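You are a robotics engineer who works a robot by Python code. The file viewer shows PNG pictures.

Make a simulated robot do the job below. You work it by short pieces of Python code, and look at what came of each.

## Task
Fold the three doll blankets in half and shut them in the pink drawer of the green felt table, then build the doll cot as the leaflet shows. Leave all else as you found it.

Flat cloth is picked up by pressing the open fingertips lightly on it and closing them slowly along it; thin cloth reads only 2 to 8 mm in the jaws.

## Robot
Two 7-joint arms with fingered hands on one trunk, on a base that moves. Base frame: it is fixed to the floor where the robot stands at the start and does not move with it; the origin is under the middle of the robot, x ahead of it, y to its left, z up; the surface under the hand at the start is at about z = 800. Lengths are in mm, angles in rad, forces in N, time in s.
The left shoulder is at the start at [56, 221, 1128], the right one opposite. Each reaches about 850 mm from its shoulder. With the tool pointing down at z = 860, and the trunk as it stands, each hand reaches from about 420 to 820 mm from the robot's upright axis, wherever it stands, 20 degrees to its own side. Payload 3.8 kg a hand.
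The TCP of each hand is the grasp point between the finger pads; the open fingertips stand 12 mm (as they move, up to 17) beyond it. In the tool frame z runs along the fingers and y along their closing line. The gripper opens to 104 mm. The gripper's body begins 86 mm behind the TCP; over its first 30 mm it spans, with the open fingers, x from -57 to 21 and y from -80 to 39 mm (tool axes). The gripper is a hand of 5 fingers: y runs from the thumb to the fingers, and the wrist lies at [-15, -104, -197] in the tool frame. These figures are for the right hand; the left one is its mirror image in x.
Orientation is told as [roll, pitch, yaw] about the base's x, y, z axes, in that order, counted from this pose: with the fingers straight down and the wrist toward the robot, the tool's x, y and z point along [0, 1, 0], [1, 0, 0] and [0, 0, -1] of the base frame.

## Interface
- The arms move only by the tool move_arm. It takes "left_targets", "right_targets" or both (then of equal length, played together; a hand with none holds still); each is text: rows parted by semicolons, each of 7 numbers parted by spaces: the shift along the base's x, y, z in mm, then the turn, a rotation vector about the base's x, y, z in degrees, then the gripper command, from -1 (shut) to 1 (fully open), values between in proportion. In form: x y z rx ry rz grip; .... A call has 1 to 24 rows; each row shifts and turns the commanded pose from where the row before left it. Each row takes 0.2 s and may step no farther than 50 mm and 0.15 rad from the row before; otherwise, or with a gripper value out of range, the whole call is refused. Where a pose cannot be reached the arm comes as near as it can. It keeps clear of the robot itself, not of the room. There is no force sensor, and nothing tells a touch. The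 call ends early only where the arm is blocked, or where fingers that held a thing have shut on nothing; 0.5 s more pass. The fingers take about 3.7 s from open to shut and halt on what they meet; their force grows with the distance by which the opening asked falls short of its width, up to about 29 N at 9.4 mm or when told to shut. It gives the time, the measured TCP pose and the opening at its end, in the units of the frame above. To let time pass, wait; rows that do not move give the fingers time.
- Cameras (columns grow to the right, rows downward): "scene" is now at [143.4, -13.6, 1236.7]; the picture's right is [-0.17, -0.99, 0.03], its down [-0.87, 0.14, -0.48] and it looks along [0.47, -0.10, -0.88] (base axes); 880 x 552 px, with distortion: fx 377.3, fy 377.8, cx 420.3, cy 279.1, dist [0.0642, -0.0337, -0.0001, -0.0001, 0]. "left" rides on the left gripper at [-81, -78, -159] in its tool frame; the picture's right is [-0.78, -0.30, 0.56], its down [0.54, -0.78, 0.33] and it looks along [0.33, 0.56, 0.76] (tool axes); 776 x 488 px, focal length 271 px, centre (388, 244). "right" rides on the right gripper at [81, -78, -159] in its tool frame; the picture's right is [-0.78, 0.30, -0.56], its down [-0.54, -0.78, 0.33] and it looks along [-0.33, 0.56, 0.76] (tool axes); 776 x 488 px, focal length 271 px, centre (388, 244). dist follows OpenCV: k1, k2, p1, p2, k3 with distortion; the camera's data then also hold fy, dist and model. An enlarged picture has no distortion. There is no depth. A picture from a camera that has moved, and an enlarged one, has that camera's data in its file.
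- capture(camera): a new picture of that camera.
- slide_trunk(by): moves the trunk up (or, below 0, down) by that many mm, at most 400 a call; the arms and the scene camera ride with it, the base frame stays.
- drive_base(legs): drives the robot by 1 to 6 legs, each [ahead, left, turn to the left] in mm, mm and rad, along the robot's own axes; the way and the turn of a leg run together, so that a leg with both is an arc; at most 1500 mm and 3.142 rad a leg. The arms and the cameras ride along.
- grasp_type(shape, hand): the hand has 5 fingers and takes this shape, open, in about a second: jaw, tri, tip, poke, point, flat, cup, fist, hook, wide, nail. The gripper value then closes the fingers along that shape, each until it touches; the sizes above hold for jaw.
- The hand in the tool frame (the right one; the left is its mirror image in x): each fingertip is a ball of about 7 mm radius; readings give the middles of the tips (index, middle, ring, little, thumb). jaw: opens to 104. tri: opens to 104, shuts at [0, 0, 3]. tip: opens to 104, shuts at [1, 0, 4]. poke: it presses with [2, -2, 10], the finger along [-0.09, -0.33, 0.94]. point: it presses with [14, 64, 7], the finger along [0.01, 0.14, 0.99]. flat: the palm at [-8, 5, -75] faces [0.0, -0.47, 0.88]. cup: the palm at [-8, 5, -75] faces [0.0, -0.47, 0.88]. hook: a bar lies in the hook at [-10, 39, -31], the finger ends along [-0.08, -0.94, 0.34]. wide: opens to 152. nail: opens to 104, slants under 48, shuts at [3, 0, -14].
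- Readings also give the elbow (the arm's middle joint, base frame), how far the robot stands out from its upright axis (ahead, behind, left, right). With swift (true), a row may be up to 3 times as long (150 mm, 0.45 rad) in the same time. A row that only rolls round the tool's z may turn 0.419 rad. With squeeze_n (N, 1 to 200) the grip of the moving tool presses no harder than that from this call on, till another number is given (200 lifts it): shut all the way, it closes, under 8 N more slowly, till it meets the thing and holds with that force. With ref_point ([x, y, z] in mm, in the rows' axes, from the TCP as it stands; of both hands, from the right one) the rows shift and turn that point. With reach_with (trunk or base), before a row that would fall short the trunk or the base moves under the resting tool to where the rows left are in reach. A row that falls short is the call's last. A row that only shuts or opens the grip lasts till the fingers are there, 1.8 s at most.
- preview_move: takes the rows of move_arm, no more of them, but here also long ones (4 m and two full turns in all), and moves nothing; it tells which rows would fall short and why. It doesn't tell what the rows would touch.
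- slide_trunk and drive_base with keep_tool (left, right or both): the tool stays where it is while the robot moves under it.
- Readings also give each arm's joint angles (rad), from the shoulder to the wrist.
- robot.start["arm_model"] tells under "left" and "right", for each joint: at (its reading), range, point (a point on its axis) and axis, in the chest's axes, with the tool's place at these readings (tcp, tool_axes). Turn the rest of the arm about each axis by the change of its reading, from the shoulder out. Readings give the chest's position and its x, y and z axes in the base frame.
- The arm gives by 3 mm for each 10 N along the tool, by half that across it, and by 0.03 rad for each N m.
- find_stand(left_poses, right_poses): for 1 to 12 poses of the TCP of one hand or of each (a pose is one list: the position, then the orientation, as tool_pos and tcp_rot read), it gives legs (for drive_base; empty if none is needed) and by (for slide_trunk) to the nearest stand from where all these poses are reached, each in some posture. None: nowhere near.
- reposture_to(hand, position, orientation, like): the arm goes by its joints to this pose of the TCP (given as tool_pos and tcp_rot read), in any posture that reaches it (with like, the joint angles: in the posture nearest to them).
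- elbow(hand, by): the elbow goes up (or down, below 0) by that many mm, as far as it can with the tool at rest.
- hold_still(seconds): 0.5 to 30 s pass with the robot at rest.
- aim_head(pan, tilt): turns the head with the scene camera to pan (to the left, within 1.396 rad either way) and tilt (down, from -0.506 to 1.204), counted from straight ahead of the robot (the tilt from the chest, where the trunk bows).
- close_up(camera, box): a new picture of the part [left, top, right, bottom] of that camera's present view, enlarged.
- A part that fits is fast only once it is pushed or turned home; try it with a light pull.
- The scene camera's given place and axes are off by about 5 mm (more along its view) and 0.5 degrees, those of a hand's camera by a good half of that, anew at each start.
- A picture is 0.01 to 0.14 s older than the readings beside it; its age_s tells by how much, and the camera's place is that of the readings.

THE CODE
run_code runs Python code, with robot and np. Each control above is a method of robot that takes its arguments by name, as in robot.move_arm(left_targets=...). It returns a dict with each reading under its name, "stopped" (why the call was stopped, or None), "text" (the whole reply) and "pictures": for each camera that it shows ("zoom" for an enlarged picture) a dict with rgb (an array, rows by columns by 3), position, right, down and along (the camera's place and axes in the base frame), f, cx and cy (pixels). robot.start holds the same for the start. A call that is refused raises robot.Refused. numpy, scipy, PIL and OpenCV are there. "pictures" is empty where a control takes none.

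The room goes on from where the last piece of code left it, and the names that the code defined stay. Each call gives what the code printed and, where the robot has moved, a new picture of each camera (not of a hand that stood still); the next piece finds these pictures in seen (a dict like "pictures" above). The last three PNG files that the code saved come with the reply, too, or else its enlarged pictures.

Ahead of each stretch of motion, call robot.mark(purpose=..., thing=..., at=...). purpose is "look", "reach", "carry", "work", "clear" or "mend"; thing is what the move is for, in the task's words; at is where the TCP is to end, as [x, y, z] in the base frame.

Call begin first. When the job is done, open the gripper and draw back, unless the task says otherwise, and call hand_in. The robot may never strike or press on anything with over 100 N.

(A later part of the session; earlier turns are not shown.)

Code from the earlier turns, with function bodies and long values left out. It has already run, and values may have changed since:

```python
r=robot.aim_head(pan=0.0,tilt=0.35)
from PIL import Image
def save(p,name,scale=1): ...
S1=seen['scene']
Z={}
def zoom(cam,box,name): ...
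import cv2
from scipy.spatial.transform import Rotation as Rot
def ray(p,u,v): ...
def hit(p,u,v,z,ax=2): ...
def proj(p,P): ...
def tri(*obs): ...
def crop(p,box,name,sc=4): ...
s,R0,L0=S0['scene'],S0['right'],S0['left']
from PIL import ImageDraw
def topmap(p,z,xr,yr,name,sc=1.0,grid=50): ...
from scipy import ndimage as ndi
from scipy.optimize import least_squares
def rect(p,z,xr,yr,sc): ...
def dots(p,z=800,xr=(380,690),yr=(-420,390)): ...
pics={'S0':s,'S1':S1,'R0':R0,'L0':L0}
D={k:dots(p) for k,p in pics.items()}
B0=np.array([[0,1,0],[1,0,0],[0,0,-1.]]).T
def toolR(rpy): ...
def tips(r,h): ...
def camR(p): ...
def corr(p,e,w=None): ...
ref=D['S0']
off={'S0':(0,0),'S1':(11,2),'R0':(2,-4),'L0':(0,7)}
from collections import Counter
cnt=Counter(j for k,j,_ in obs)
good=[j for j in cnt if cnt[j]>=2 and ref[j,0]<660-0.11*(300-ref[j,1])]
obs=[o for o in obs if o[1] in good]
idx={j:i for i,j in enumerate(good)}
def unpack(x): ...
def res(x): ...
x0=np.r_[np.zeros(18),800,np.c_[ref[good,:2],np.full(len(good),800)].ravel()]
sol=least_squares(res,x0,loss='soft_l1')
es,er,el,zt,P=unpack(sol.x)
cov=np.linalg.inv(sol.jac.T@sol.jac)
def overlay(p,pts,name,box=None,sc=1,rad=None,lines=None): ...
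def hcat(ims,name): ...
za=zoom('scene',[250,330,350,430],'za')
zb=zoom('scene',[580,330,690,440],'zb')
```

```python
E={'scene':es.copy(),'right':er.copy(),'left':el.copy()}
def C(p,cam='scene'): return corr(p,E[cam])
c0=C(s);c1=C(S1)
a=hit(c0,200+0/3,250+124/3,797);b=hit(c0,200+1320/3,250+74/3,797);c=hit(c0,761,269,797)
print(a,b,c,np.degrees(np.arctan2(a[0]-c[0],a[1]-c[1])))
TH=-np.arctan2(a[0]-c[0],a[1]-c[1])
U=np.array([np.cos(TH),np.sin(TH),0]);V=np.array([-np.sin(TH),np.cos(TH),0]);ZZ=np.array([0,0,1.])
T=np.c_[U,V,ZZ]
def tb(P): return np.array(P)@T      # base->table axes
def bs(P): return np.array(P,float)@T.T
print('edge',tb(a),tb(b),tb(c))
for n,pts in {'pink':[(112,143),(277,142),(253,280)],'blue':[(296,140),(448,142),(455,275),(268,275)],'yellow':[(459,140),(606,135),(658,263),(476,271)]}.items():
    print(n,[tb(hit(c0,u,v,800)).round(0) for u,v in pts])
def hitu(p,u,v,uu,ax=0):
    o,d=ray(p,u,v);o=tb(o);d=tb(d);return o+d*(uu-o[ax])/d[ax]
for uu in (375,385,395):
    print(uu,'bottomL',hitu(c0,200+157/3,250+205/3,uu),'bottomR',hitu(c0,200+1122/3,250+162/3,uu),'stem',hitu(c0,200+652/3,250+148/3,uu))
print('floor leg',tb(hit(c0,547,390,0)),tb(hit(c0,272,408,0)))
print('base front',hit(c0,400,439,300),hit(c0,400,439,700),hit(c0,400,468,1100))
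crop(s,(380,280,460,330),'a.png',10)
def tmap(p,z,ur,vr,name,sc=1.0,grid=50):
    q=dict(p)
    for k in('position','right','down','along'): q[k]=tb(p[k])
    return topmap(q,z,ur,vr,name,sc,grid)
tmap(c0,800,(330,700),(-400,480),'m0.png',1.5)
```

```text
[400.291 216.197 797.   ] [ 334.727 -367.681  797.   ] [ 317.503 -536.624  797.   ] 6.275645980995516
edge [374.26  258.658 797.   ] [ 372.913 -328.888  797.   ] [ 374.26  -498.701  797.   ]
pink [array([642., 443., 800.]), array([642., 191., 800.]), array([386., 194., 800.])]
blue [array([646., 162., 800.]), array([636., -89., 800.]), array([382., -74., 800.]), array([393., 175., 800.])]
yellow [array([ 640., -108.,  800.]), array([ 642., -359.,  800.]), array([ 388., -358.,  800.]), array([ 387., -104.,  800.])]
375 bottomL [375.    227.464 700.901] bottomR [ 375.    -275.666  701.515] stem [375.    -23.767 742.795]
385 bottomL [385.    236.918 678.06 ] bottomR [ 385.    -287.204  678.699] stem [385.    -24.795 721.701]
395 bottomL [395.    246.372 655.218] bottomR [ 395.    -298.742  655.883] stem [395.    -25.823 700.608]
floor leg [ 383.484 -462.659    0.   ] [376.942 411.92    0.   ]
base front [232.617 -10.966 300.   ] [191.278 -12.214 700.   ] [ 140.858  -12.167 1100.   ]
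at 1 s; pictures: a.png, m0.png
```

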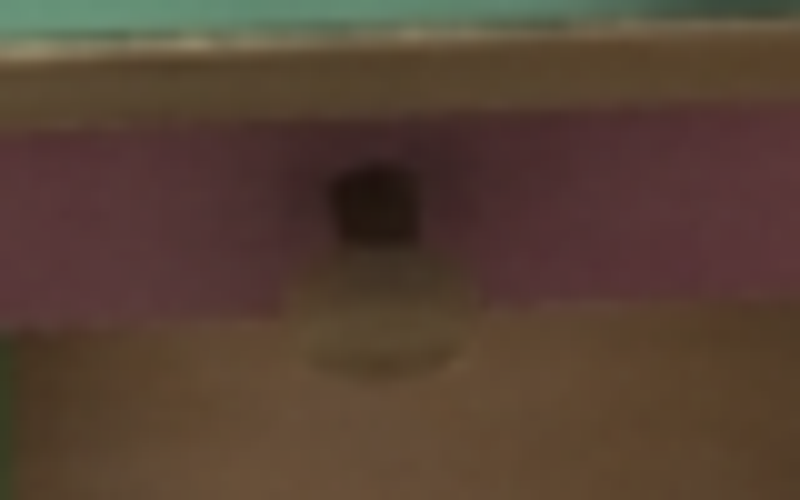

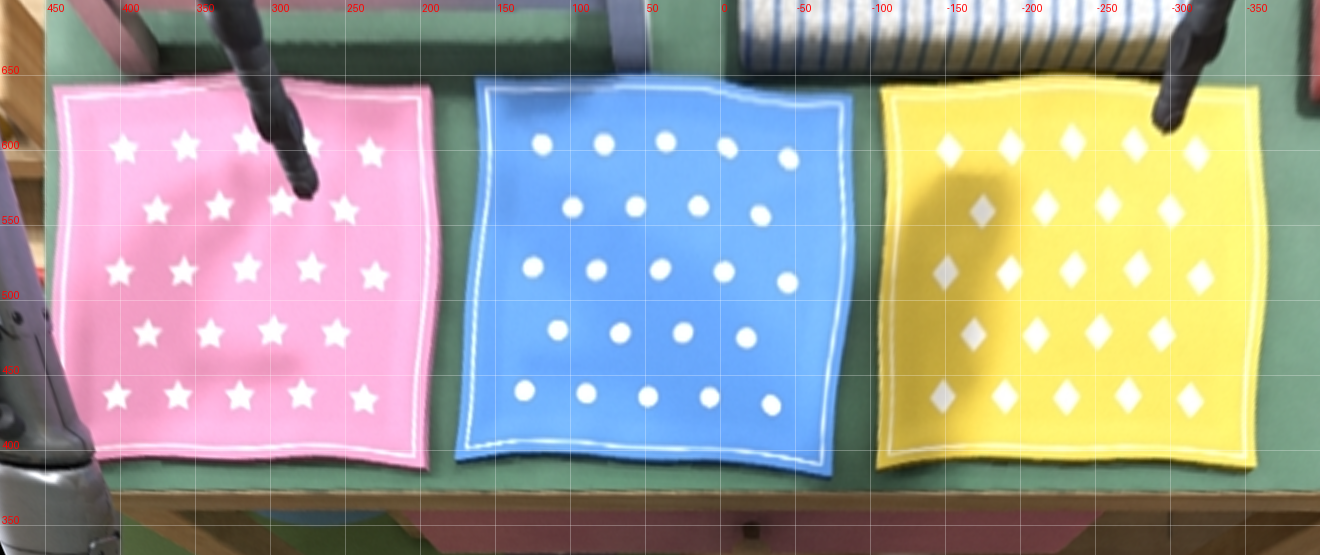

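```python
robot.mark(purpose="look",thing="floor left of and behind the robot",at=[572,167,892])
r=robot.aim_head(pan=1.39,tilt=0.75)
S2=r['pictures']['scene']
for P_ in [(-200,318,0),(-200,700,0),(-550,318,0),(-550,700,0),(100,700,0)]: print(P_,proj(C(S2),bs(P_)))
```

```text
Traceback (most recent call last):
  File "code10", line 3, in <module>
    S2=r['pictures']['scene']
       ~~~~~~~~~~~~~^^^^^^^^^
KeyError: 'scene'
at 3 s; pictures: scene
```

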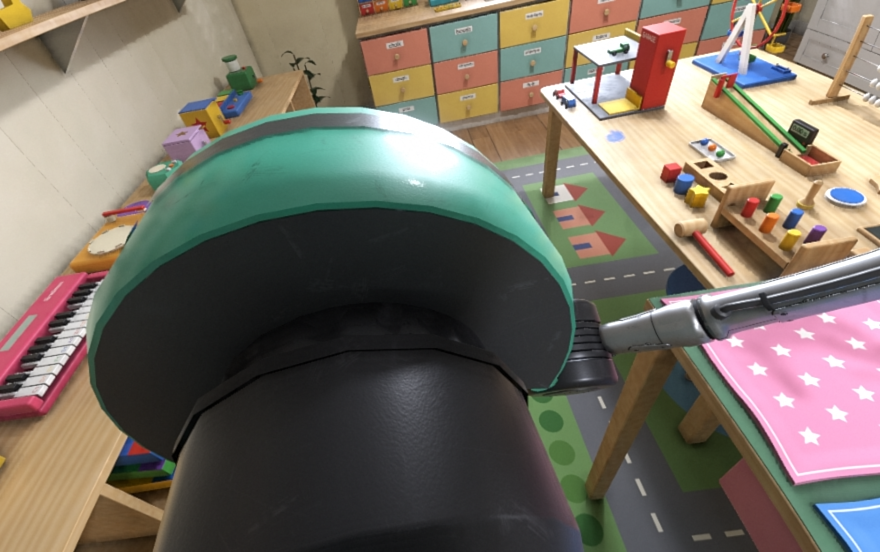

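```python
S2=seen['scene'];c2=C(S2)
print(c2['position'])
for z in (450,550,650,750,800):
    print(z,[tb(hit(c2,u,v,z)).round(0) for u,v in [(128,437),(97,495),(62,550),(303,72)]])
print('wall line at floor?',[tb(hit(c2,u,v,0)).round(0) for u,v in [(305,108),(450,128),(545,112)]])
print('left table',[tb(hit(c2,u,v,800)).round(0) for u,v in [(541,90),(700,285),(645,300)]], tb(hit(c2,547,197,0)))
print('drawer corner',tri((c2,720,473),(c0,200+157/3,250+205/3)), tb(tri((c2,720,473),(c0,200+157/3,250+205/3))[0]))
zoom('scene',[0,330,260,552],'za');zoom('scene',[220,30,400,150],'zb');zoom('scene',[660,400,880,552],'zc')
```

```text
[  85.51    73.761 1269.085]
450 [array([-748.,  549.,  450.]), array([-756.,  421.,  450.]), array([-779.,  319.,  450.]), array([-747., 3466.,  450.])]
550 [array([-647.,  492.,  550.]), array([-654.,  379.,  550.]), array([-674.,  290.,  550.]), array([-646., 3053.,  550.])]
650 [array([-547.,  435.,  650.]), array([-553.,  338.,  650.]), array([-570.,  261.,  650.]), array([-546., 2640.,  650.])]
750 [array([-446.,  378.,  750.]), array([-451.,  297.,  750.]), array([-465.,  232.,  750.]), array([-445., 2227.,  750.])]
800 [array([-395.,  350.,  800.]), array([-400.,  276.,  800.]), array([-413.,  218.,  800.]), array([-395., 2020.,  800.])]
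wall line at floor? [array([-993., 4062.,    0.]), array([ 323., 2999.,    0.]), array([1036., 2949.,    0.])]
left table [array([ 466., 1298.,  800.]), array([450., 457., 800.]), array([366., 445., 800.])] [ 724.67  1875.057    0.   ]
drawer corner (array([416.157, 198.488, 669.313]), array([3.318, 3.318])) [391.966 242.789 669.313]
at 3 s; pictures: za.png, zb.png, zc.png
```

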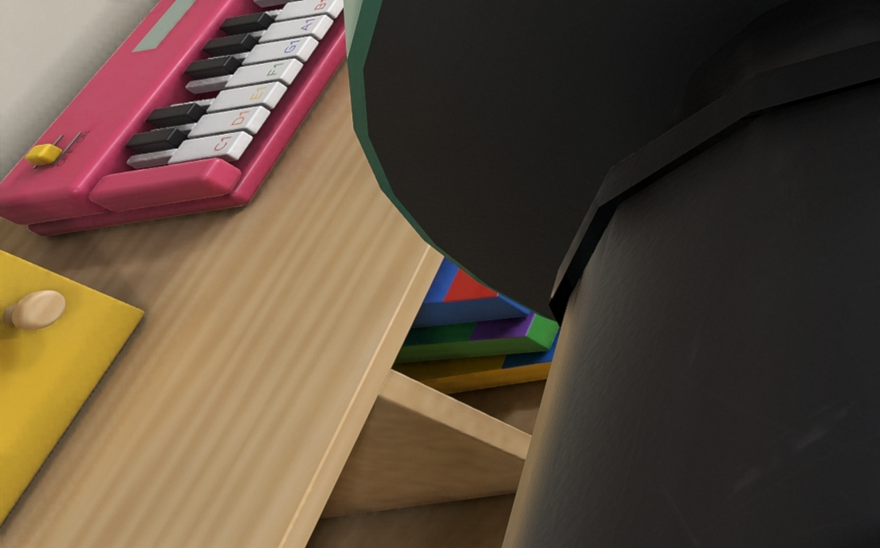

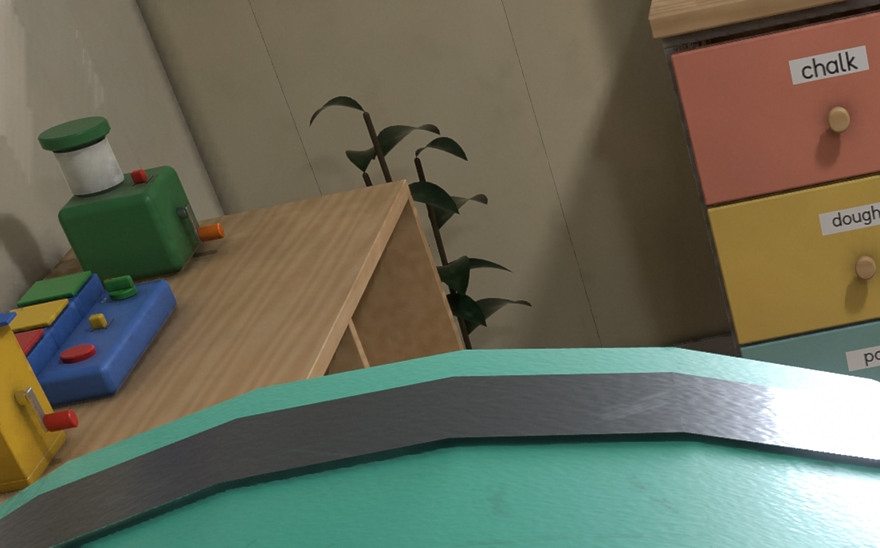

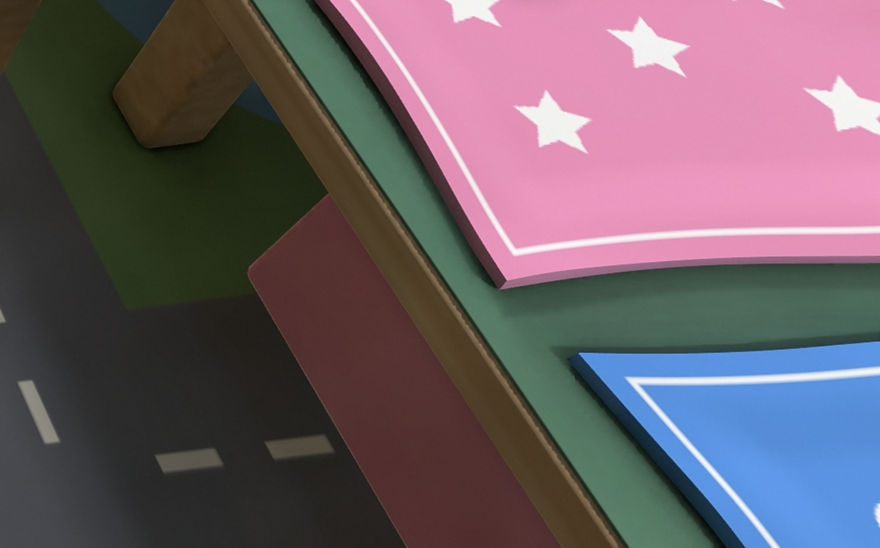

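```python
zb=C(Z['zb']);za=C(Z['za'])
for z in (0,80): print('skirting',z,tb(hit(zb,690,338,z)))
for vv in (3200,3400,3600): print('corner',vv,hitu(zb,140,10,vv,1),hitu(zb,222,205,vv,1))
for z in (450,550,600,650,750):
    print(z,'back edge',tb(hit(za,5,175,z)).round(),tb(hit(za,140,5,z)).round(),tb(hit(zb,62,262,z)).round(),'keys',np.linalg.norm(hit(za,245,150,z+40)-hit(za,340,8,z+40))/6)
zoom('scene',[0,150,220,340],'zd');zoom('scene',[230,60,400,150],'ze')
```

```text
skirting 0 [-379.123 3830.921    0.   ]
skirting 80 [-350.374 3594.641   80.   ]
corner 3200 [-975.578 3200.     816.639] [-973.835 3200.     546.712]
corner 3400 [-1043.104  3400.      787.611] [-1041.249  3400.      500.367]
corner 3600 [-1110.631  3600.      758.583] [-1108.664  3600.      454.021]
450 back edge [-1408.   745.   450.] [-1432.  1008.   450.] [-1368.  3459.   450.] keys 33.298355834842106
550 back edge [-1227.   664.   550.] [-1247.   895.   550.] [-1192.  3046.   550.] keys 29.024320380278123
600 back edge [-1136.   624.   600.] [-1155.   839.   600.] [-1103.  2840.   600.] keys 26.887302652996123
650 back edge [-1045.   583.   650.] [-1063.   782.   650.] [-1015.  2634.   650.] keys 24.75028492571417
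750 back edge [-864.  502.  750.] [-879.  669.  750.] [-839. 2222.  750.] keys 20.476249471150204
at 3 s; pictures: zd.png, ze.png
```

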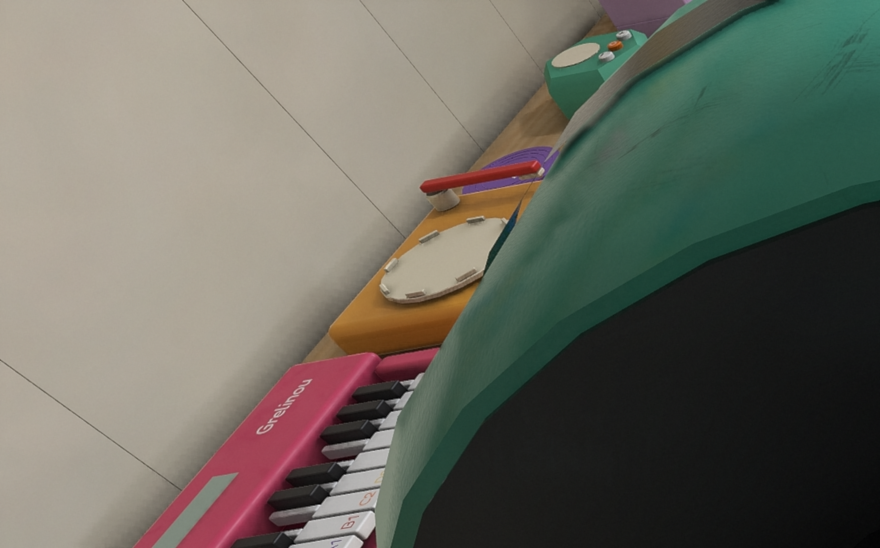

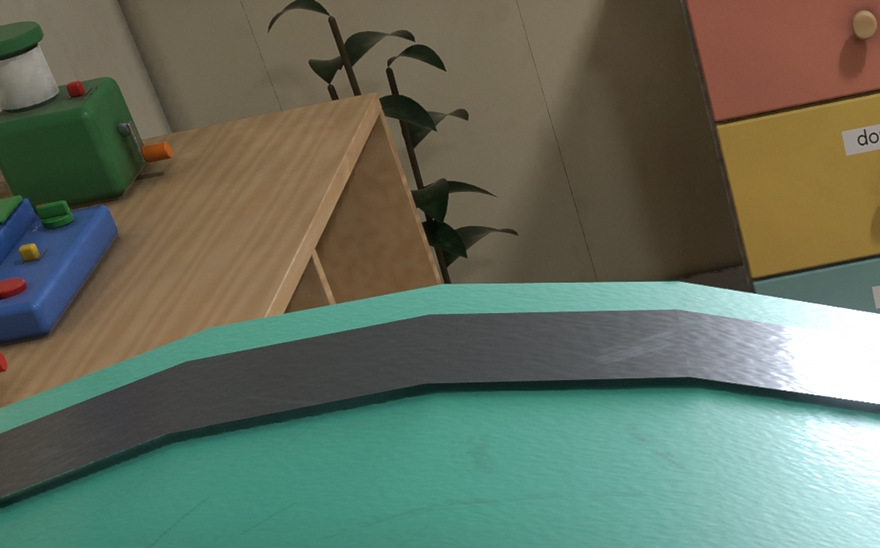

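```python
AM=robot.start['arm_model']
def fk(h,q):
    m=AM[h];R=np.eye(3);t=np.zeros(3);pts=[]
    for i in range(7):
        p=np.array(m['point'][i]);a=np.array(m['axis'][i]);a=a/np.linalg.norm(a)
        pts.append(R@p+t)
        Ri=Rot.from_rotvec(a*(q[i]-m['at'][i])).as_matrix()
        t=t+R@(p-Ri@p);R=R@Ri
    Tl=np.array(m['tool_axes']).T
    return R@np.array(m['tcp'])+t,R@Tl,np.array(pts)
def chest(r): return np.array(r['chest position']),np.array(r['chest axes']).T
cp,cR=chest(robot.start)
for h in('left','right'):
    p,R,pts=fk(h,robot.start[h+'_joint angles']);print(cp+cR@p,(cR@R).round(2),cp+pts@cR.T)
def ik(h,pos,R,cp,cR,q0=None,n=8,seed=0):
    m=AM[h];lo,hi=np.array(m['range']).T;rng=np.random.default_rng(seed);out=[]
    pl=cR.T@(np.array(pos)-cp);Rl=cR.T@R
    def f(q):
        p,Rq,_=fk(h,q);return np.r_[(p-pl),200*Rot.from_matrix(Rq@Rl.T).as_rotvec(),0.5*((q-(lo+hi)/2)/((hi-lo)/2))**3]
    for i in range(n):
        qi=np.clip(np.array(q0 if q0 is not None else m['at'])+(0 if i==0 else rng.normal(0,.7,7)),lo+.01,hi-.01)
        so=least_squares(f,qi,bounds=(lo,hi),max_nfev=60)
        e=np.linalg.norm(so.fun[:6]);mg=np.min(np.minimum(so.x-lo,hi-so.x))
        out.append((round(e,1),round(mg,2),so.x.round(2),(cp+cR@fk(h,so.x)[2][3]).round()))
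    out.sort(key=lambda o:(o[0]>1,-o[1] if o[0]<=1 else o[0]))
    return out
def Rzy(z,y):
    z=np.array(z,float);z/=np.linalg.norm(z);y=np.array(y,float);y-=z*(y@z);y/=np.linalg.norm(y);return np.c_[np.cross(y,z),y,z]
# robot-relative tests
for nm,R in {'handshake':Rzy([1,0,0],[0,-1,0]),'handshake30down':Rzy([.87,0,-.5],[0,-1,0]),'pitch30':Rzy([.87,0,-.5],[.5,0,.87]),'pitch45':Rzy([.7,0,-.7],[.7,0,.7])}.items():
    for x in (520,400,280):
        print(nm,x,ik('right',[x,-343,715],R,cp,cR,n=1)[0])
for x in (280,350,450,550):
    for z in (710,850): print('down',x,z,ik('right',[x,-110,z],B0,cp,cR,n=1)[0])
for x in (650,720,760): print('down',x,ik('right',[x,-110,808],B0,cp,cR,n=1)[0])
```

```text
[572.347 166.84  893.093] [[-0.01  1.   -0.  ]
 [ 1.    0.01  0.  ]
 [ 0.   -0.   -1.  ]] [[  56.408  152.1   1128.27 ]
 [  56.408  221.2   1128.27 ]
 [  99.7    246.645 1056.524]
 [ 226.105  297.223  901.252]
 [ 318.396  263.724  948.677]
 [ 468.82   180.68  1090.835]
 [ 501.681  181.032 1046.794]]
[ 529.984 -271.012  920.951] [[-0.    1.   -0.  ]
 [ 1.    0.    0.01]
 [ 0.01 -0.   -1.  ]] [[  56.408 -152.    1128.27 ]
 [  56.408 -221.    1128.27 ]
 [  81.899 -297.475 1093.852]
 [ 169.694 -468.508 1018.352]
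 [ 265.699 -424.257 1044.933]
 [ 426.32  -288.153 1118.493]
 [ 459.273 -287.625 1074.427]]
handshake 520 (np.float64(0.0), np.float64(0.34), array([-0.05, -0.06,  0.11,  1.45,  1.02,  0.62,  0.6 ]), array([  25., -206.,  837.]))
handshake 400 (np.float64(57.0), np.float64(0.0), array([-0.41, -0.4 ,  0.34,  2.  , -1.56, -0.13,  3.  ]), array([ -67., -116.,  884.]))
handshake 280 (np.float64(81.3), np.float64(0.0), array([-0.77, -0.4 ,  0.35,  2.2 , -1.38, -0.04,  3.  ]), array([-147., -116.,  944.]))
handshake30down 520 (np.float64(0.0), np.float64(0.52), array([-0.08,  0.15, -0.06,  1.79, -0.92, -0.86,  2.48]), array([  16., -263.,  841.]))
handshake30down 400 (np.float64(0.0), np.float64(0.35), array([-0.49,  0.18, -0.03,  2.07, -1.04, -0.83,  2.65]), array([ -96., -272.,  882.]))
handshake30down 280 (np.float64(0.0), np.float64(0.02), array([-0.91,  0.07,  0.03,  2.22, -1.37, -0.67,  2.99]), array([-185., -242.,  963.]))
pitch30 520 (np.float64(0.0), np.float64(0.31), array([ 0.07,  0.93, -0.67,  1.52, -1.79, -0.87,  2.69]), array([  61., -443.,  937.]))
pitch30 400 (np.float64(0.0), np.float64(0.36), array([-0.04,  1.19, -0.97,  1.75, -1.64, -1.27,  2.64]), array([  46., -484.,  998.]))
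pitch30 280 (np.float64(0.0), np.float64(0.37), array([-0.26,  1.27, -1.08,  1.82, -1.73, -1.57,  2.63]), array([  24., -492., 1021.]))
pitch45 520 (np.float64(0.0), np.float64(0.7), array([-0.13,  0.87, -0.31,  1.72, -1.48, -0.43,  2.3 ]), array([  26., -438.,  933.]))
pitch45 400 (np.float64(0.0), np.float64(0.5), array([-0.09,  1.37, -0.91,  1.96, -1.36, -1.05,  2.5 ]), array([  54., -503., 1045.]))
pitch45 280 (np.float64(0.0), np.float64(0.44), array([-0.15,  1.48, -1.22,  2.05, -1.5 , -1.4 ,  2.57]), array([  49., -509., 1073.]))
down 280 710 (np.float64(0.0), np.float64(0.07), array([ 0.06,  0.87, -1.  ,  2.45, -0.28, -1.39,  1.25]), array([  50., -429.,  921.]))
down 280 850 (np.float64(58.6), np.float64(0.0), array([ 2.18,  0.42, -2.23,  2.51,  1.04, -1.37,  2.17]), array([ 313., -320., 1231.]))
down 350 710 (np.float64(0.0), np.float64(0.2), array([ 0.25,  0.81, -0.95,  2.31, -0.08, -1.36,  1.17]), array([  92., -416.,  912.]))
down 350 850 (np.float64(18.0), np.float64(0.0), array([ 1.71,  0.91, -1.88,  2.51,  0.7 , -1.49,  1.71]), array([ 257., -434., 1114.]))
down 450 710 (np.float64(0.0), np.float64(0.47), array([ 0.59,  0.75, -1.04,  2.04,  0.16, -1.28,  1.14]), array([ 167., -401.,  924.]))
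down 450 850 (np.float64(0.0), np.float64(0.24), array([ 0.95,  0.85, -1.06,  2.28,  0.51, -1.56,  1.18]), array([ 217., -422.,  988.]))
down 550 710 (np.float64(0.0), np.float64(0.83), array([ 0.82,  0.61, -1.07,  1.68,  0.32, -1.16,  1.02]), array([ 224., -367.,  936.]))
down 550 850 (np.float64(0.0), np.float64(0.61), array([ 1.14,  0.72, -1.13,  1.9 ,  0.61, -1.4 ,  1.05]), array([ 260., -394., 1007.]))
down 650 (np.float64(0.0), np.float64(0.83), array([ 1.19,  0.5 , -1.13,  1.4 ,  0.6 , -1.18,  0.86]), array([ 293., -337.,  999.]))
down 720 (np.float64(0.0), np.float64(0.7), array([ 1.34,  0.3 , -1.2 ,  0.93,  0.73, -1.01,  0.69]), array([ 326., -280., 1029.]))
down 760 (np.float64(0.0), np.float64(0.38), array([ 1.44,  0.04, -1.17,  0.41,  0.84, -0.86,  0.45]), array([ 341., -207., 1056.]))
at 3 s; pictures: none, as the robot has not moved
```

```python
ST={'r':r}
def brief(r,hands=('left','right')):
    ST['r']=r
    print('t',r['time'],'stopped',r['stopped'],'base',r['robot x, y, heading'],'tb',tb([*r['robot x, y, heading'][:2],0])[:2].round(1))
    for h in hands:
        print(h,'uvz',tb(r[h+'_tool_pos']).round(1),'rot',r[h+'_tcp_rot'],'w',r[h+'_gripper_width'],'q',r[h+'_joint angles'],'elb',tb(r[h+'_elbow']).round())
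def leg_to(u,v,th=None):
    x,y,h=ST['r']['robot x, y, heading'];th=TH if th is None else th
    d=bs([u,v,0])[:2]-[x,y];dt=th-h;a=-(h+dt/2)
    vv=np.array([[np.cos(a),-np.sin(a)],[np.sin(a),np.cos(a)]])@d/np.sinc(dt/2/np.pi)
    return [float(vv[0]),float(vv[1]),float(dt)]
print([tb(hit(c2,u,v,800)).round() for u,v in [(730,272),(690,230),(785,272),(815,258)]])
lg=leg_to(-140,318);print(lg)
robot.mark(purpose="reach",thing="pink drawer",at=bs([390,47,920]).tolist())
r=robot.drive_base(legs=[lg]);brief(r);print(r['text'])
```

```text
[array([501., 472., 800.]), array([503., 577., 800.]), array([567., 456., 800.]), array([622., 473., 800.])]
[-122.7900004979703, 325.6202440950828, -0.10753068505792124]
t 6.3 stopped None base [-102.8, 331.4, -0.112] tb [-138.4  318.2]
left uvz [432.4 483.4 891.7] rot [0.004, 0.007, -0.107] w 103.6 q [0.705, 0.295, -0.319, 1.871, 0.243, -1.681, 0.384] elb [ 86. 614. 901.]
right uvz [388.6  45.6 921.2] rot [0.009, 0.003, -0.112] w 103.6 q [0.799, 1.059, -0.517, 2.04, 0.88, -1.398, 0.672] elb [  28. -152. 1018.]
time: 6.3
left_tool_pos: [482.6, 433.2, 891.7]
left_tcp_rot: [0.004, 0.007, -0.107]
left_gripper_width: 103.6
left_shape: jaw
left_fingertips: [[-6.3, 58.2, 3.3], [10.9, 58.5, 3.9], [28.4, 60.3, -0.4], [42.9, 56.3, -19.3], [0.6, -58.4, 2.1]]
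left_joint angles: [0.705, 0.295, -0.319, 1.871, 0.243, -1.681, 0.384]
left_elbow: [152.9, 601.0, 901.1]
right_tool_pos: [391.3, 2.8, 921.2]
right_tcp_rot: [0.009, 0.003, -0.112]
right_gripper_width: 103.6
right_shape: jaw
right_fingertips: [[6.8, 58.0, 3.4], [-10.8, 58.3, 4.3], [-27.7, 59.3, 0.0], [-43.0, 57.6, -19.1], [-0.2, -58.9, 1.9]]
right_joint angles: [0.799, 1.059, -0.517, 2.04, 0.88, -1.398, 0.672]
right_elbow: [11.0, -154.0, 1017.8]
trunk travel left (down, up): [-208.0, 248.0]
robot x, y, heading: [-102.8, 331.4, -0.112]
stands out: [650.0, 360.0, 360.0, 550.0]
chest position: [-88.2, 329.6, 1134.5]
chest axes: [[0.9806, -0.1106, -0.1616], [0.1119, 0.9937, -0.0006], [0.1606, -0.0174, 0.9869]]
head pan, tilt: [1.391, 0.75]
at 6 s; pictures: scene, right, left
```

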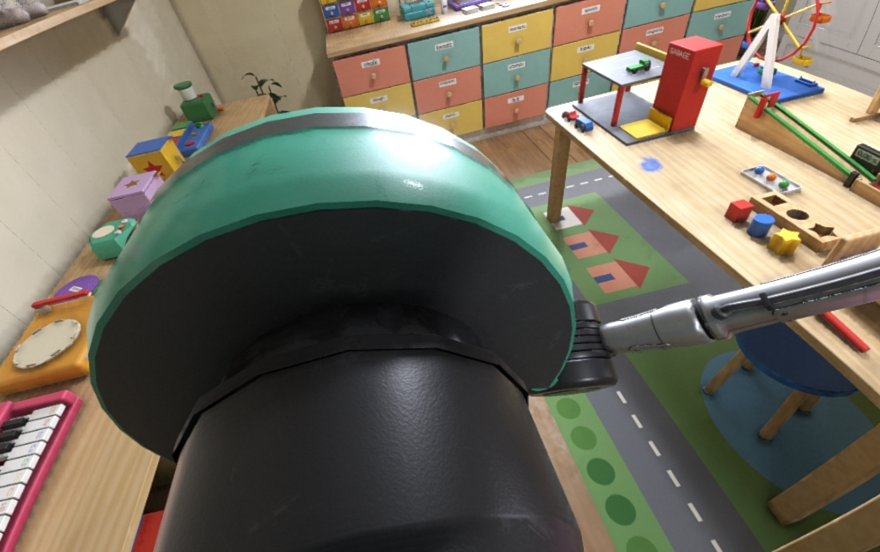

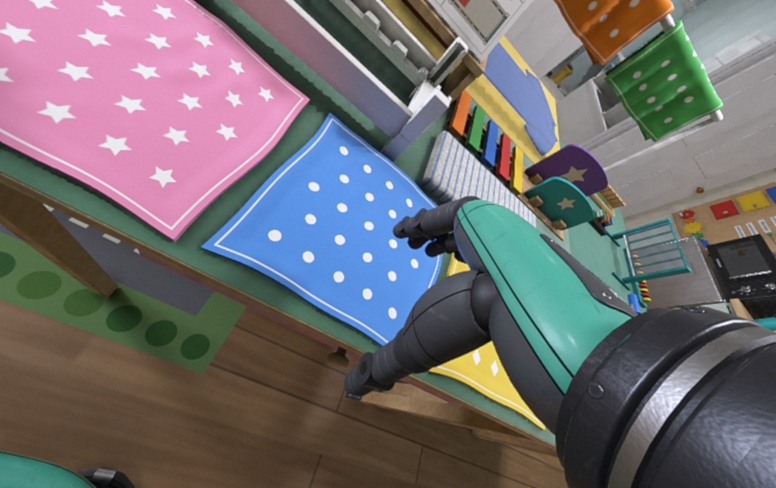

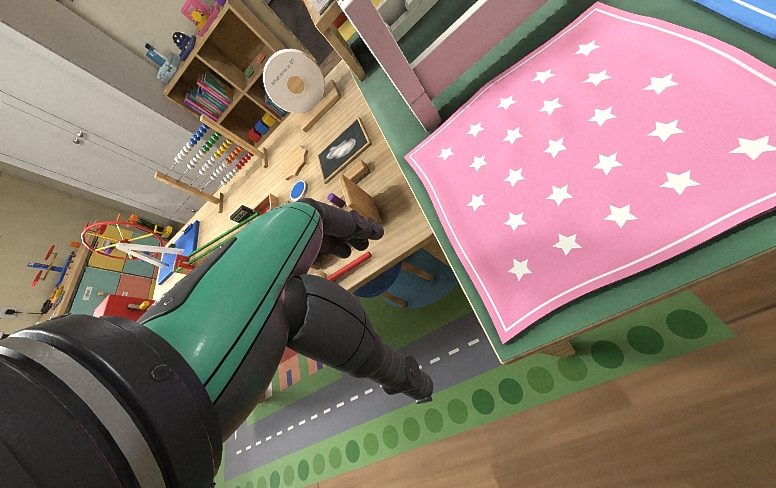

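```python
S3=seen['scene'];R1=seen['right'];L1=seen['left'];c3=C(S3)
X,e=tri((c2,303,72),(c3,269,96));print('shelf corner',tb(X),e)
X2,e=tri((c2,88,254),(c3,35,306));print('record',tb(X2),e)
X2,e=tri((c2,118,234),(c3,55,345));print('record',tb(X2),e)
print('edge now',[tb(hit(c3,u,v,X[2])).round() for u,v in [(160,457),(133,548)]])
robot.mark(purpose="look",thing="pink drawer knob",at=r['right_tool_pos'])
r=robot.aim_head(pan=-0.35,tilt=0.72);brief(r,())
S4=robot.capture(camera='scene')['pictures']['scene'];c4=C(S4)
k=proj(c4,bs([375,-25,718]));print(k)
zoom('scene',[int(k[0]-60),int(k[1]-40),int(k[0]+60),int(k[1]+35)],'knob1')
k=proj(C(R1,'right'),bs([375,-25,718]));print(k)
zoom('right',[int(k[0]-50),int(k[1]-35),int(k[0]+50),int(k[1]+30)],'knob2')
```

```text
shelf corner [-632.32  2998.343  563.683] [0.723 0.723]
record [-3532.552  3458.239  -840.284] [30.766 30.766]
record [-804.982 1016.429  733.467] [0.974 0.974]
edge now [array([-628.,  805.,  564.]), array([-626.,  650.,  564.])]
t 8.4 stopped None base [-102.7, 331.1, -0.112] tb [-138.3  317.9]
[492.055 280.669]
[339.751 355.656]
at 8 s; pictures: scene, knob1.png, knob2.png
```

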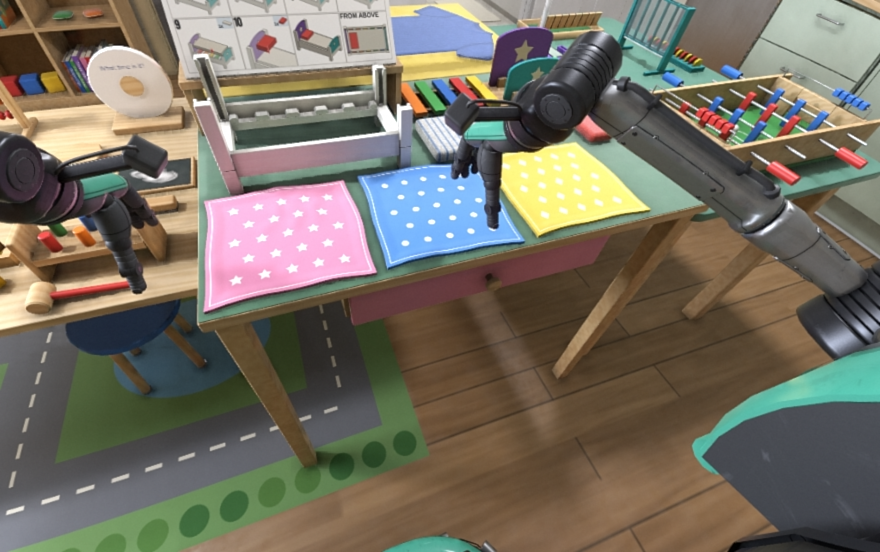

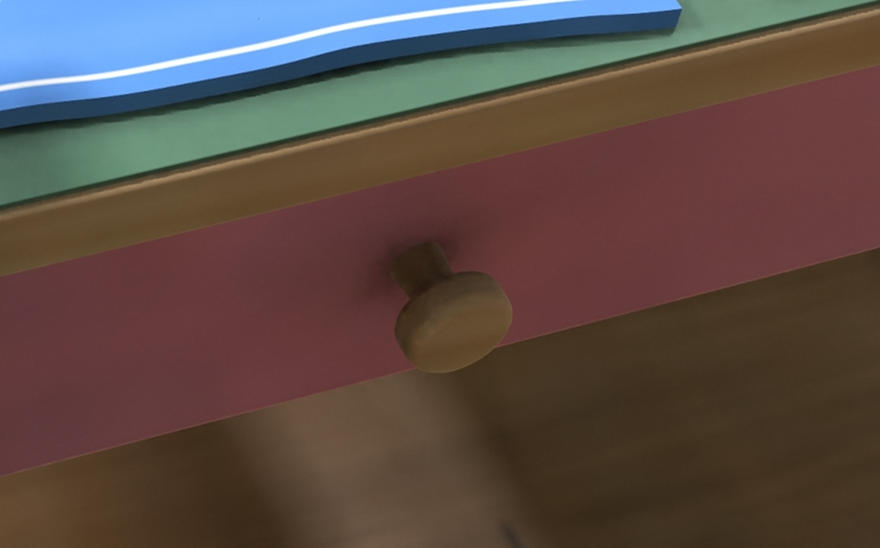

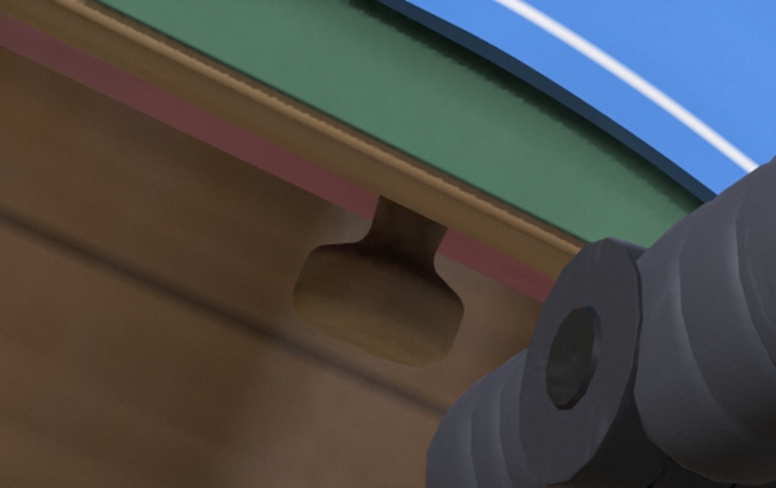

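```python
k1=C(Z['knob1']);k2=C(Z['knob2'],'right')
X,e=tri((k1,453,322),(k2,378,303),(c0,380+38.2,280+31));print('head',tb(X),e)
X,e=tri((k1,453,322),(k2,378,303));print('head',tb(X),e)
print('head dia',120/k1['f']*np.linalg.norm(X-k1['position']),175/k2['f']*np.linalg.norm(X-k2['position']))
print('stem base',hitu(k1,417,262,tb(X)[1],1))
X,e=tri((c4,353,325),(c0,200+157/3,250+205/3),(C(Z['zc']) if 0 else c2,720,473));print('drawer BL',tb(X),e)
X,e=tri((c4,596,264),(c0,200+1122/3,250+162/3));print('drawer BR',tb(X),e)
PD=P.copy()
def chk(p):
    d=dots(p);o=[]
    for q in d:
        dd=np.linalg.norm(PD[:,:2]-q[:2],axis=1);j=np.argmin(dd)
        if dd[j]<12:o.append(np.r_[PD[j,:2],q[:2]-PD[j,:2]])
    o=np.array(o);print(len(o),o[:,2:].mean(0),o[:,2:].std(0));return o
for p in (c4,C(R1,'right'),C(L1,'left')): chk(p)
zoom('scene',[180,40,430,210],'frame2')
```

```text
head [368.763 -25.716 715.017] [0.137 0.67  0.545]
head [369.453 -26.532 713.82 ] [0.251 0.251]
head dia 31.75022909207685 34.568243605476354
stem base [390.907 -26.532 713.673]
drawer BL [392.293 243.168 667.53 ] [1.012 2.822 3.82 ]
drawer BR [ 387.555 -293.819  667.113] [2.565 2.565]
67 [ 0.708 -0.889] [0.491 0.772]
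42 [ 0.023 -1.5  ] [0.306 0.493]
23 [-0.036 -1.562] [0.488 0.672]
at 8 s; pictures: frame2.png
```

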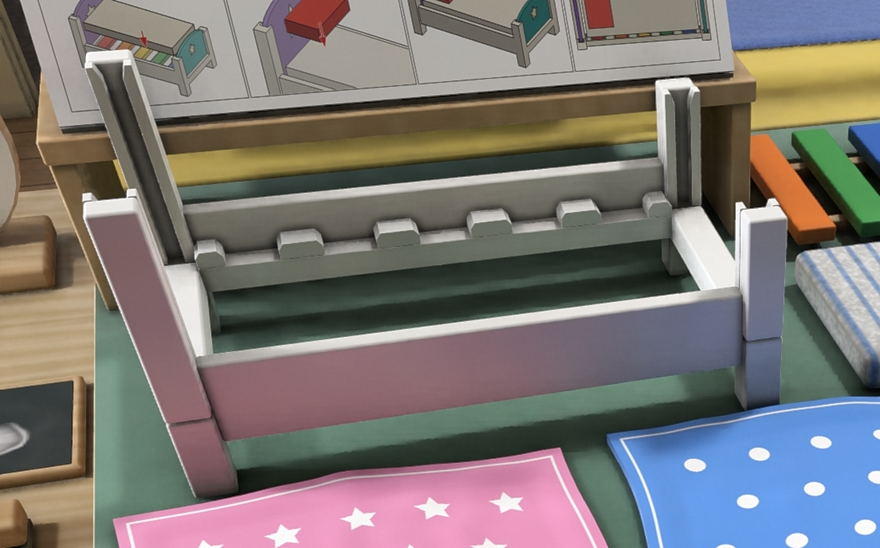

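```python
from scipy.spatial.transform import Slerp
from scipy.interpolate import PchipInterpolator
def pose(h,r=None):
    r=r or ST['r'];return tb(r[h+'_tool_pos']),T.T@toolR(r[h+'_tcp_rot'])
def g_of(w): return float(np.clip(w/52-1,-1,1))
GR={'left':1.0,'right':1.0}
def RD(yaw=0,pitch=0,roll=0):   # degrees, table axes; 0 = fingers down, wrist to robot
    return Rot.from_euler('xyz',[roll,pitch,yaw],degrees=True).as_matrix()@B0
def seg_n(a,b,step,rstep):
    return max(1,int(np.ceil(max(np.linalg.norm(b[0]-a[0])/step,Rot.from_matrix(b[1]@a[1].T).magnitude()/rstep)-1e-6)))
def expand(h,wps,step=42,rstep=0.135,start=None):
    """wps: (pos|None,R|None,grip|None[,n rows]) -> list of poses"""
    p,R=start or pose(h);cur=(p,R,GR[h]);out=[cur]
    for w in wps:
        nx=(cur[0] if w[0] is None else np.array(w[0],float),cur[1] if w[1] is None else w[1],cur[2] if w[2] is None else w[2])
        n=w[3] if len(w)>3 else seg_n(cur,nx,step,rstep)
        rv=Rot.from_matrix(nx[1]@cur[1].T).as_rotvec()
        for i in range(1,n+1):
            t=i/n;out.append((cur[0]+(nx[0]-cur[0])*t,Rot.from_rotvec(rv*t).as_matrix()@cur[1],cur[2]+(nx[2]-cur[2])*t))
        cur=nx
    return out
def smooth(path,keep=(),it=2):
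    P_=np.array([p[0] for p in path])
    for _ in range(it):
        Q=P_.copy();Q[1:-1]=(P_[:-2]+2*P_[1:-1]+P_[2:])/4
        for k in keep:Q[k]=P_[k]
        P_=Q
    return [(P_[i],p[1],p[2]) for i,p in enumerate(path)]
def rows(path):
    o=[]
    for a,b in zip(path[:-1],path[1:]):
        d=bs(b[0]-a[0]);rv=np.degrees(T@Rot.from_matrix(b[1]@a[1].T).as_rotvec())
        o.append(' '.join('%.3f'%x for x in [*d,*rv,b[2]]))
    return o
def pad(a,n): return a+[a[-1]]*(n-len(a))
def prev(L=None,R=None):
    n=max(len(x) for x in(L,R) if x);kw={}
    for h,x in(('left',L),('right',R)):
        if x:
            x=pad(x,n)
            if n>25: x=[x[i] for i in np.unique(np.linspace(0,n-1,25).round().astype(int))]
            kw[h+'_targets']=';'.join(rows(x))
    r=robot.preview_move(**kw);print(r['text']);return r
def run(L=None,R=None,quiet=False,**k):
    n=max(len(x) for x in(L,R) if x);rw={h:rows(pad(x,n)) for h,x in(('left',L),('right',R)) if x}
    n-=1;m=int(np.ceil(n/24));sz=int(np.ceil(n/m))
    for i in range(0,n,sz):
        r=robot.move_arm(**{h+'_targets':';'.join(x[i:i+sz]) for h,x in rw.items()},**k)
        ST['r']=r
        for h,x in rw.items(): GR[h]=float(x[i:i+sz][-1].split()[-1])
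        if r['stopped']: break
    if not quiet or r['stopped']:
        brief(r,list(rw))
        for h,x in(('left',L),('right',R)):
            if x: p,Rm=pose(h);print('  err',h,(p-x[-1][0]).round(1),np.degrees(Rot.from_matrix(Rm@x[-1][1].T).as_rotvec()).round(1))
        t=[l for l in r['text'].split('\n') if l.split(':')[0] not in r]
        if t: print(t)
    return r
a=np.radians(40);RK=Rzy([np.cos(a),0,-np.sin(a)],[0,-1,0])
KN=np.array([366,-26,719.5])
p0,Rq=pose('right');Rm=Slerp([0,1],Rot.from_matrix([Rq,RK]))(0.5).as_matrix()
pa=smooth(expand('right',[((285,10,850),Rm,0.5),((305,-26,745),RK,g_of(58))]))
pb=expand('right',[(KN,None,None),(KN-[250,0,0],None,None)],start=pa[-1][:2])
print(len(pa));_=prev(R=pa+pb[1:])
```

```text
15
every row is in reach
right fingertips at the last pose, as now bent (base frame): [[112.0, -96.0, 723.0], [102.0, -96.0, 709.0], [88.0, -95.0, 699.0], [64.0, -90.0, 699.0], [120.0, 21.0, 719.0]]
at 8 s; pictures: scene
```

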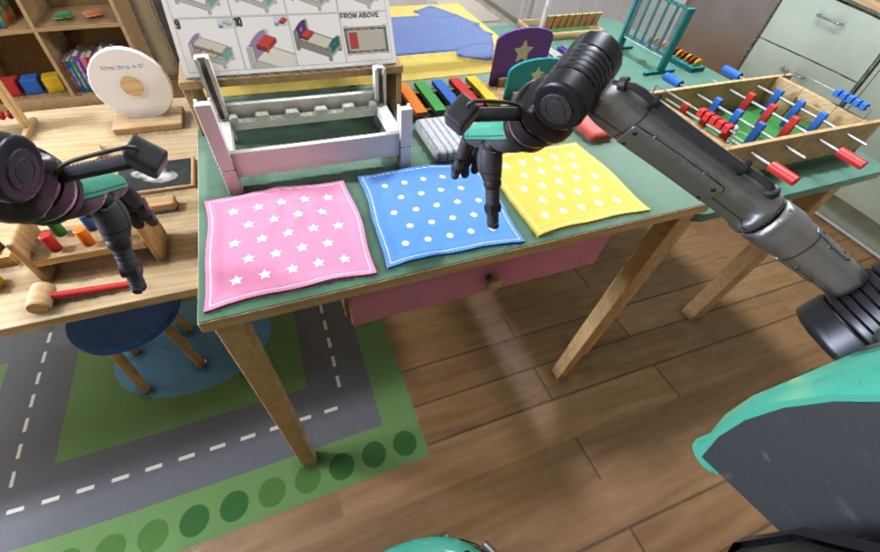

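```python
robot.mark(purpose="reach",thing="pink drawer knob",at=bs(KN).tolist())
r=run(R=pa);print(r['right_fingertips'])
print(tb(tips(r,'right')))
```

```text
t 11.7 stopped None base [-102.7, 331.1, -0.112] tb [-138.3  317.9]
right uvz [304.9 -26.1 744.8] rot [0.871, 0.003, -1.682] w 57.0 q [-0.023, 0.951, -0.553, 2.136, -0.4, -1.466, 2.826] elb [ -94. -133.  944.]
  err right [-0.1 -0.1 -0.2] [ 0.2  0.1 -0.1]
[[6.5, 35.2, 3.8], [-10.6, 36.0, 4.0], [-26.7, 36.6, -0.1], [-42.3, 38.9, -12.8], [0.6, -36.3, 2.7]]
[[311.918 -61.348 747.219]
 [301.056 -62.091 734.007]
 [287.549 -62.639 724.33 ]
 [267.783 -64.895 720.569]
 [307.396  10.17  743.629]]
at 12 s; pictures: scene, right
```

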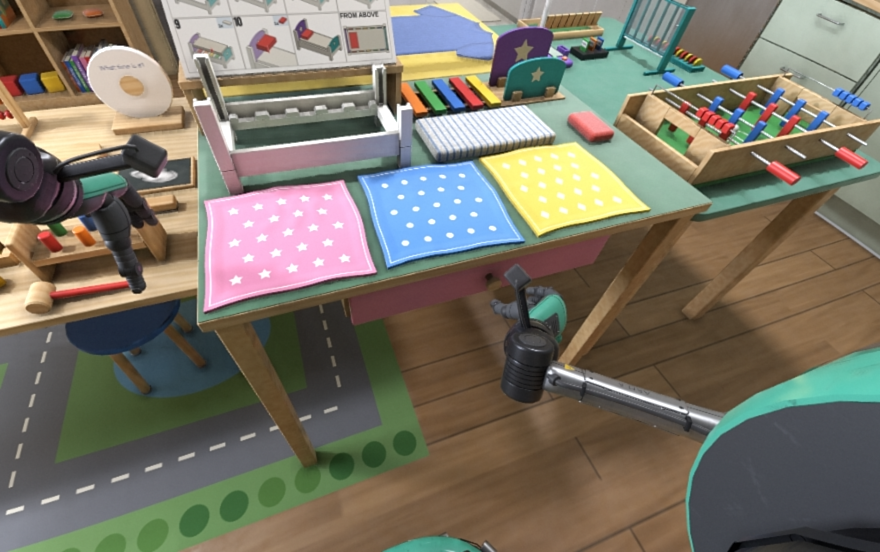

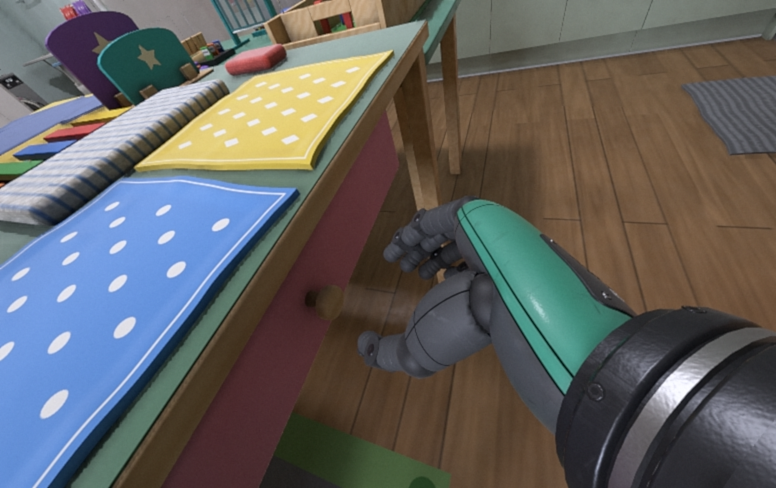

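```python
R2=seen['right'];S5=seen['scene'];cr=C(R2,'right')
print(proj(cr,bs([369,-26,714.5])))
o=chk(cr);print(o[::3].round(1))
z1=zoom('right',[280,240,440,390],'k3');z2=zoom('right',[220,140,360,240],'k4')
z1=C(z1,'right')
overlay(z1,list(tips(r,'right'))+[bs([369,-26,714.5])],'a.png',rad=7)
z3=zoom('scene',[400,20,630,170],'parts2')
```

```text
[325.563 298.693]
7 [-8.762  1.017] [1.209 1.332]
[[482.7  14.   -9.7  -0.2]
 [445.1  40.8  -7.2  -0.9]
 [424.  -81.   -8.2   2.7]]
at 12 s; pictures: k4.png, a.png, parts2.png
```

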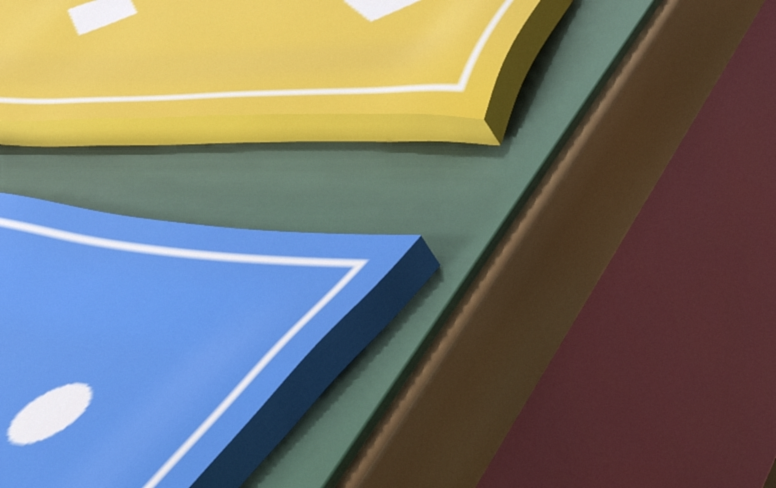

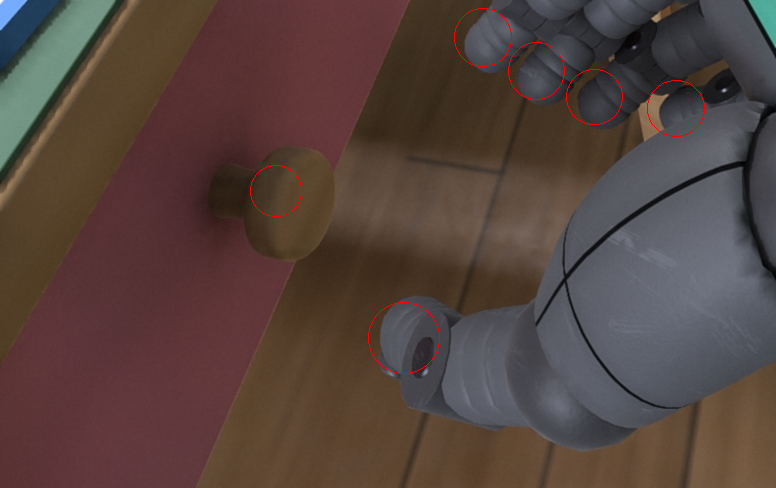

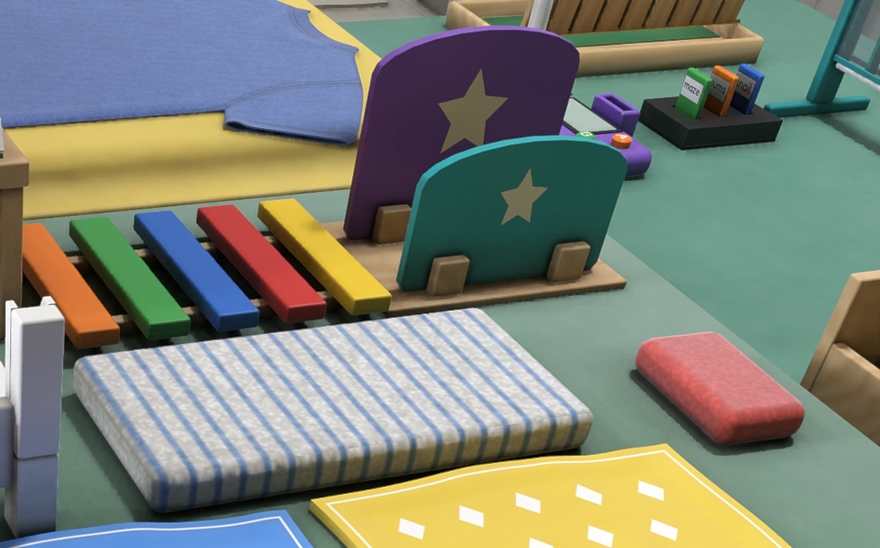

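```python
def match(p,z=800,tol=14,ref=None,**k):
    ref=PD if ref is None else ref
    d=dots(p,z,**k);o=[]
    for q in d:
        dd=np.linalg.norm(ref[:,:2]-q[:2],axis=1);j=np.argmin(dd)
        if dd[j]<tol:o.append((ref[j],proj(p,[q[0],q[1],z])))
    return o
m=match(cr,796);print(len(m))
def f(w):
    q=corr(cr,np.zeros(6),w);qz=corr(z1,np.zeros(6),w)
    return np.r_[np.concatenate([(proj(q,a)-b)/0.4 for a,b in m]),(proj(qz,bs([369,-26,714.5]))-[290,203])/4,w/[4,4,4,.5,.5,.5]]
so=least_squares(f,np.zeros(6));print(tb(so.x[:3]),tb(so.x[3:]),so.fun.round(1))
# same with the scene camera: where the tips are really seen
z4=C(zoom('scene',[480,270,570,330],'k5'));overlay(z4,list(tips(r,'right'))+[bs([369,-26,714.5])],'a.png',rad=7)
```

```text
32
[0.896 2.046 0.704] [-0.508 -0.668 -0.055] [ 0.1  0.1  0.1  0.3 -0.2 -0.  -0.2 -0.4  0.1  0.1 -0.2  0.2  0.1  0.5  0.2 -0.2  0.2 -0.3  0.3  0.1 -0.1  0.1 -0.3 -0.1  0.1 -0.2  0.  -0.3 -0.1 -0.2  0.5
  0.  -0.4 -0.2 -0.3 -0.  -0.3 -0.3  0.3 -0.3  0.2 -0.4  0.4 -0.3  0.2 -0.6  0.6 -0.7  0.1  0.5 -0.2  0.6 -0.2  0.5  0.2 -0.1  0.4 -0.3  0.6 -0.5  0.6  1.1
 -2.8  1.4  0.1 -1.4  0.3  0.5  0.2 -1.2 -1.2 -0.1]
at 12 s; pictures: k5.png, a.png
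```

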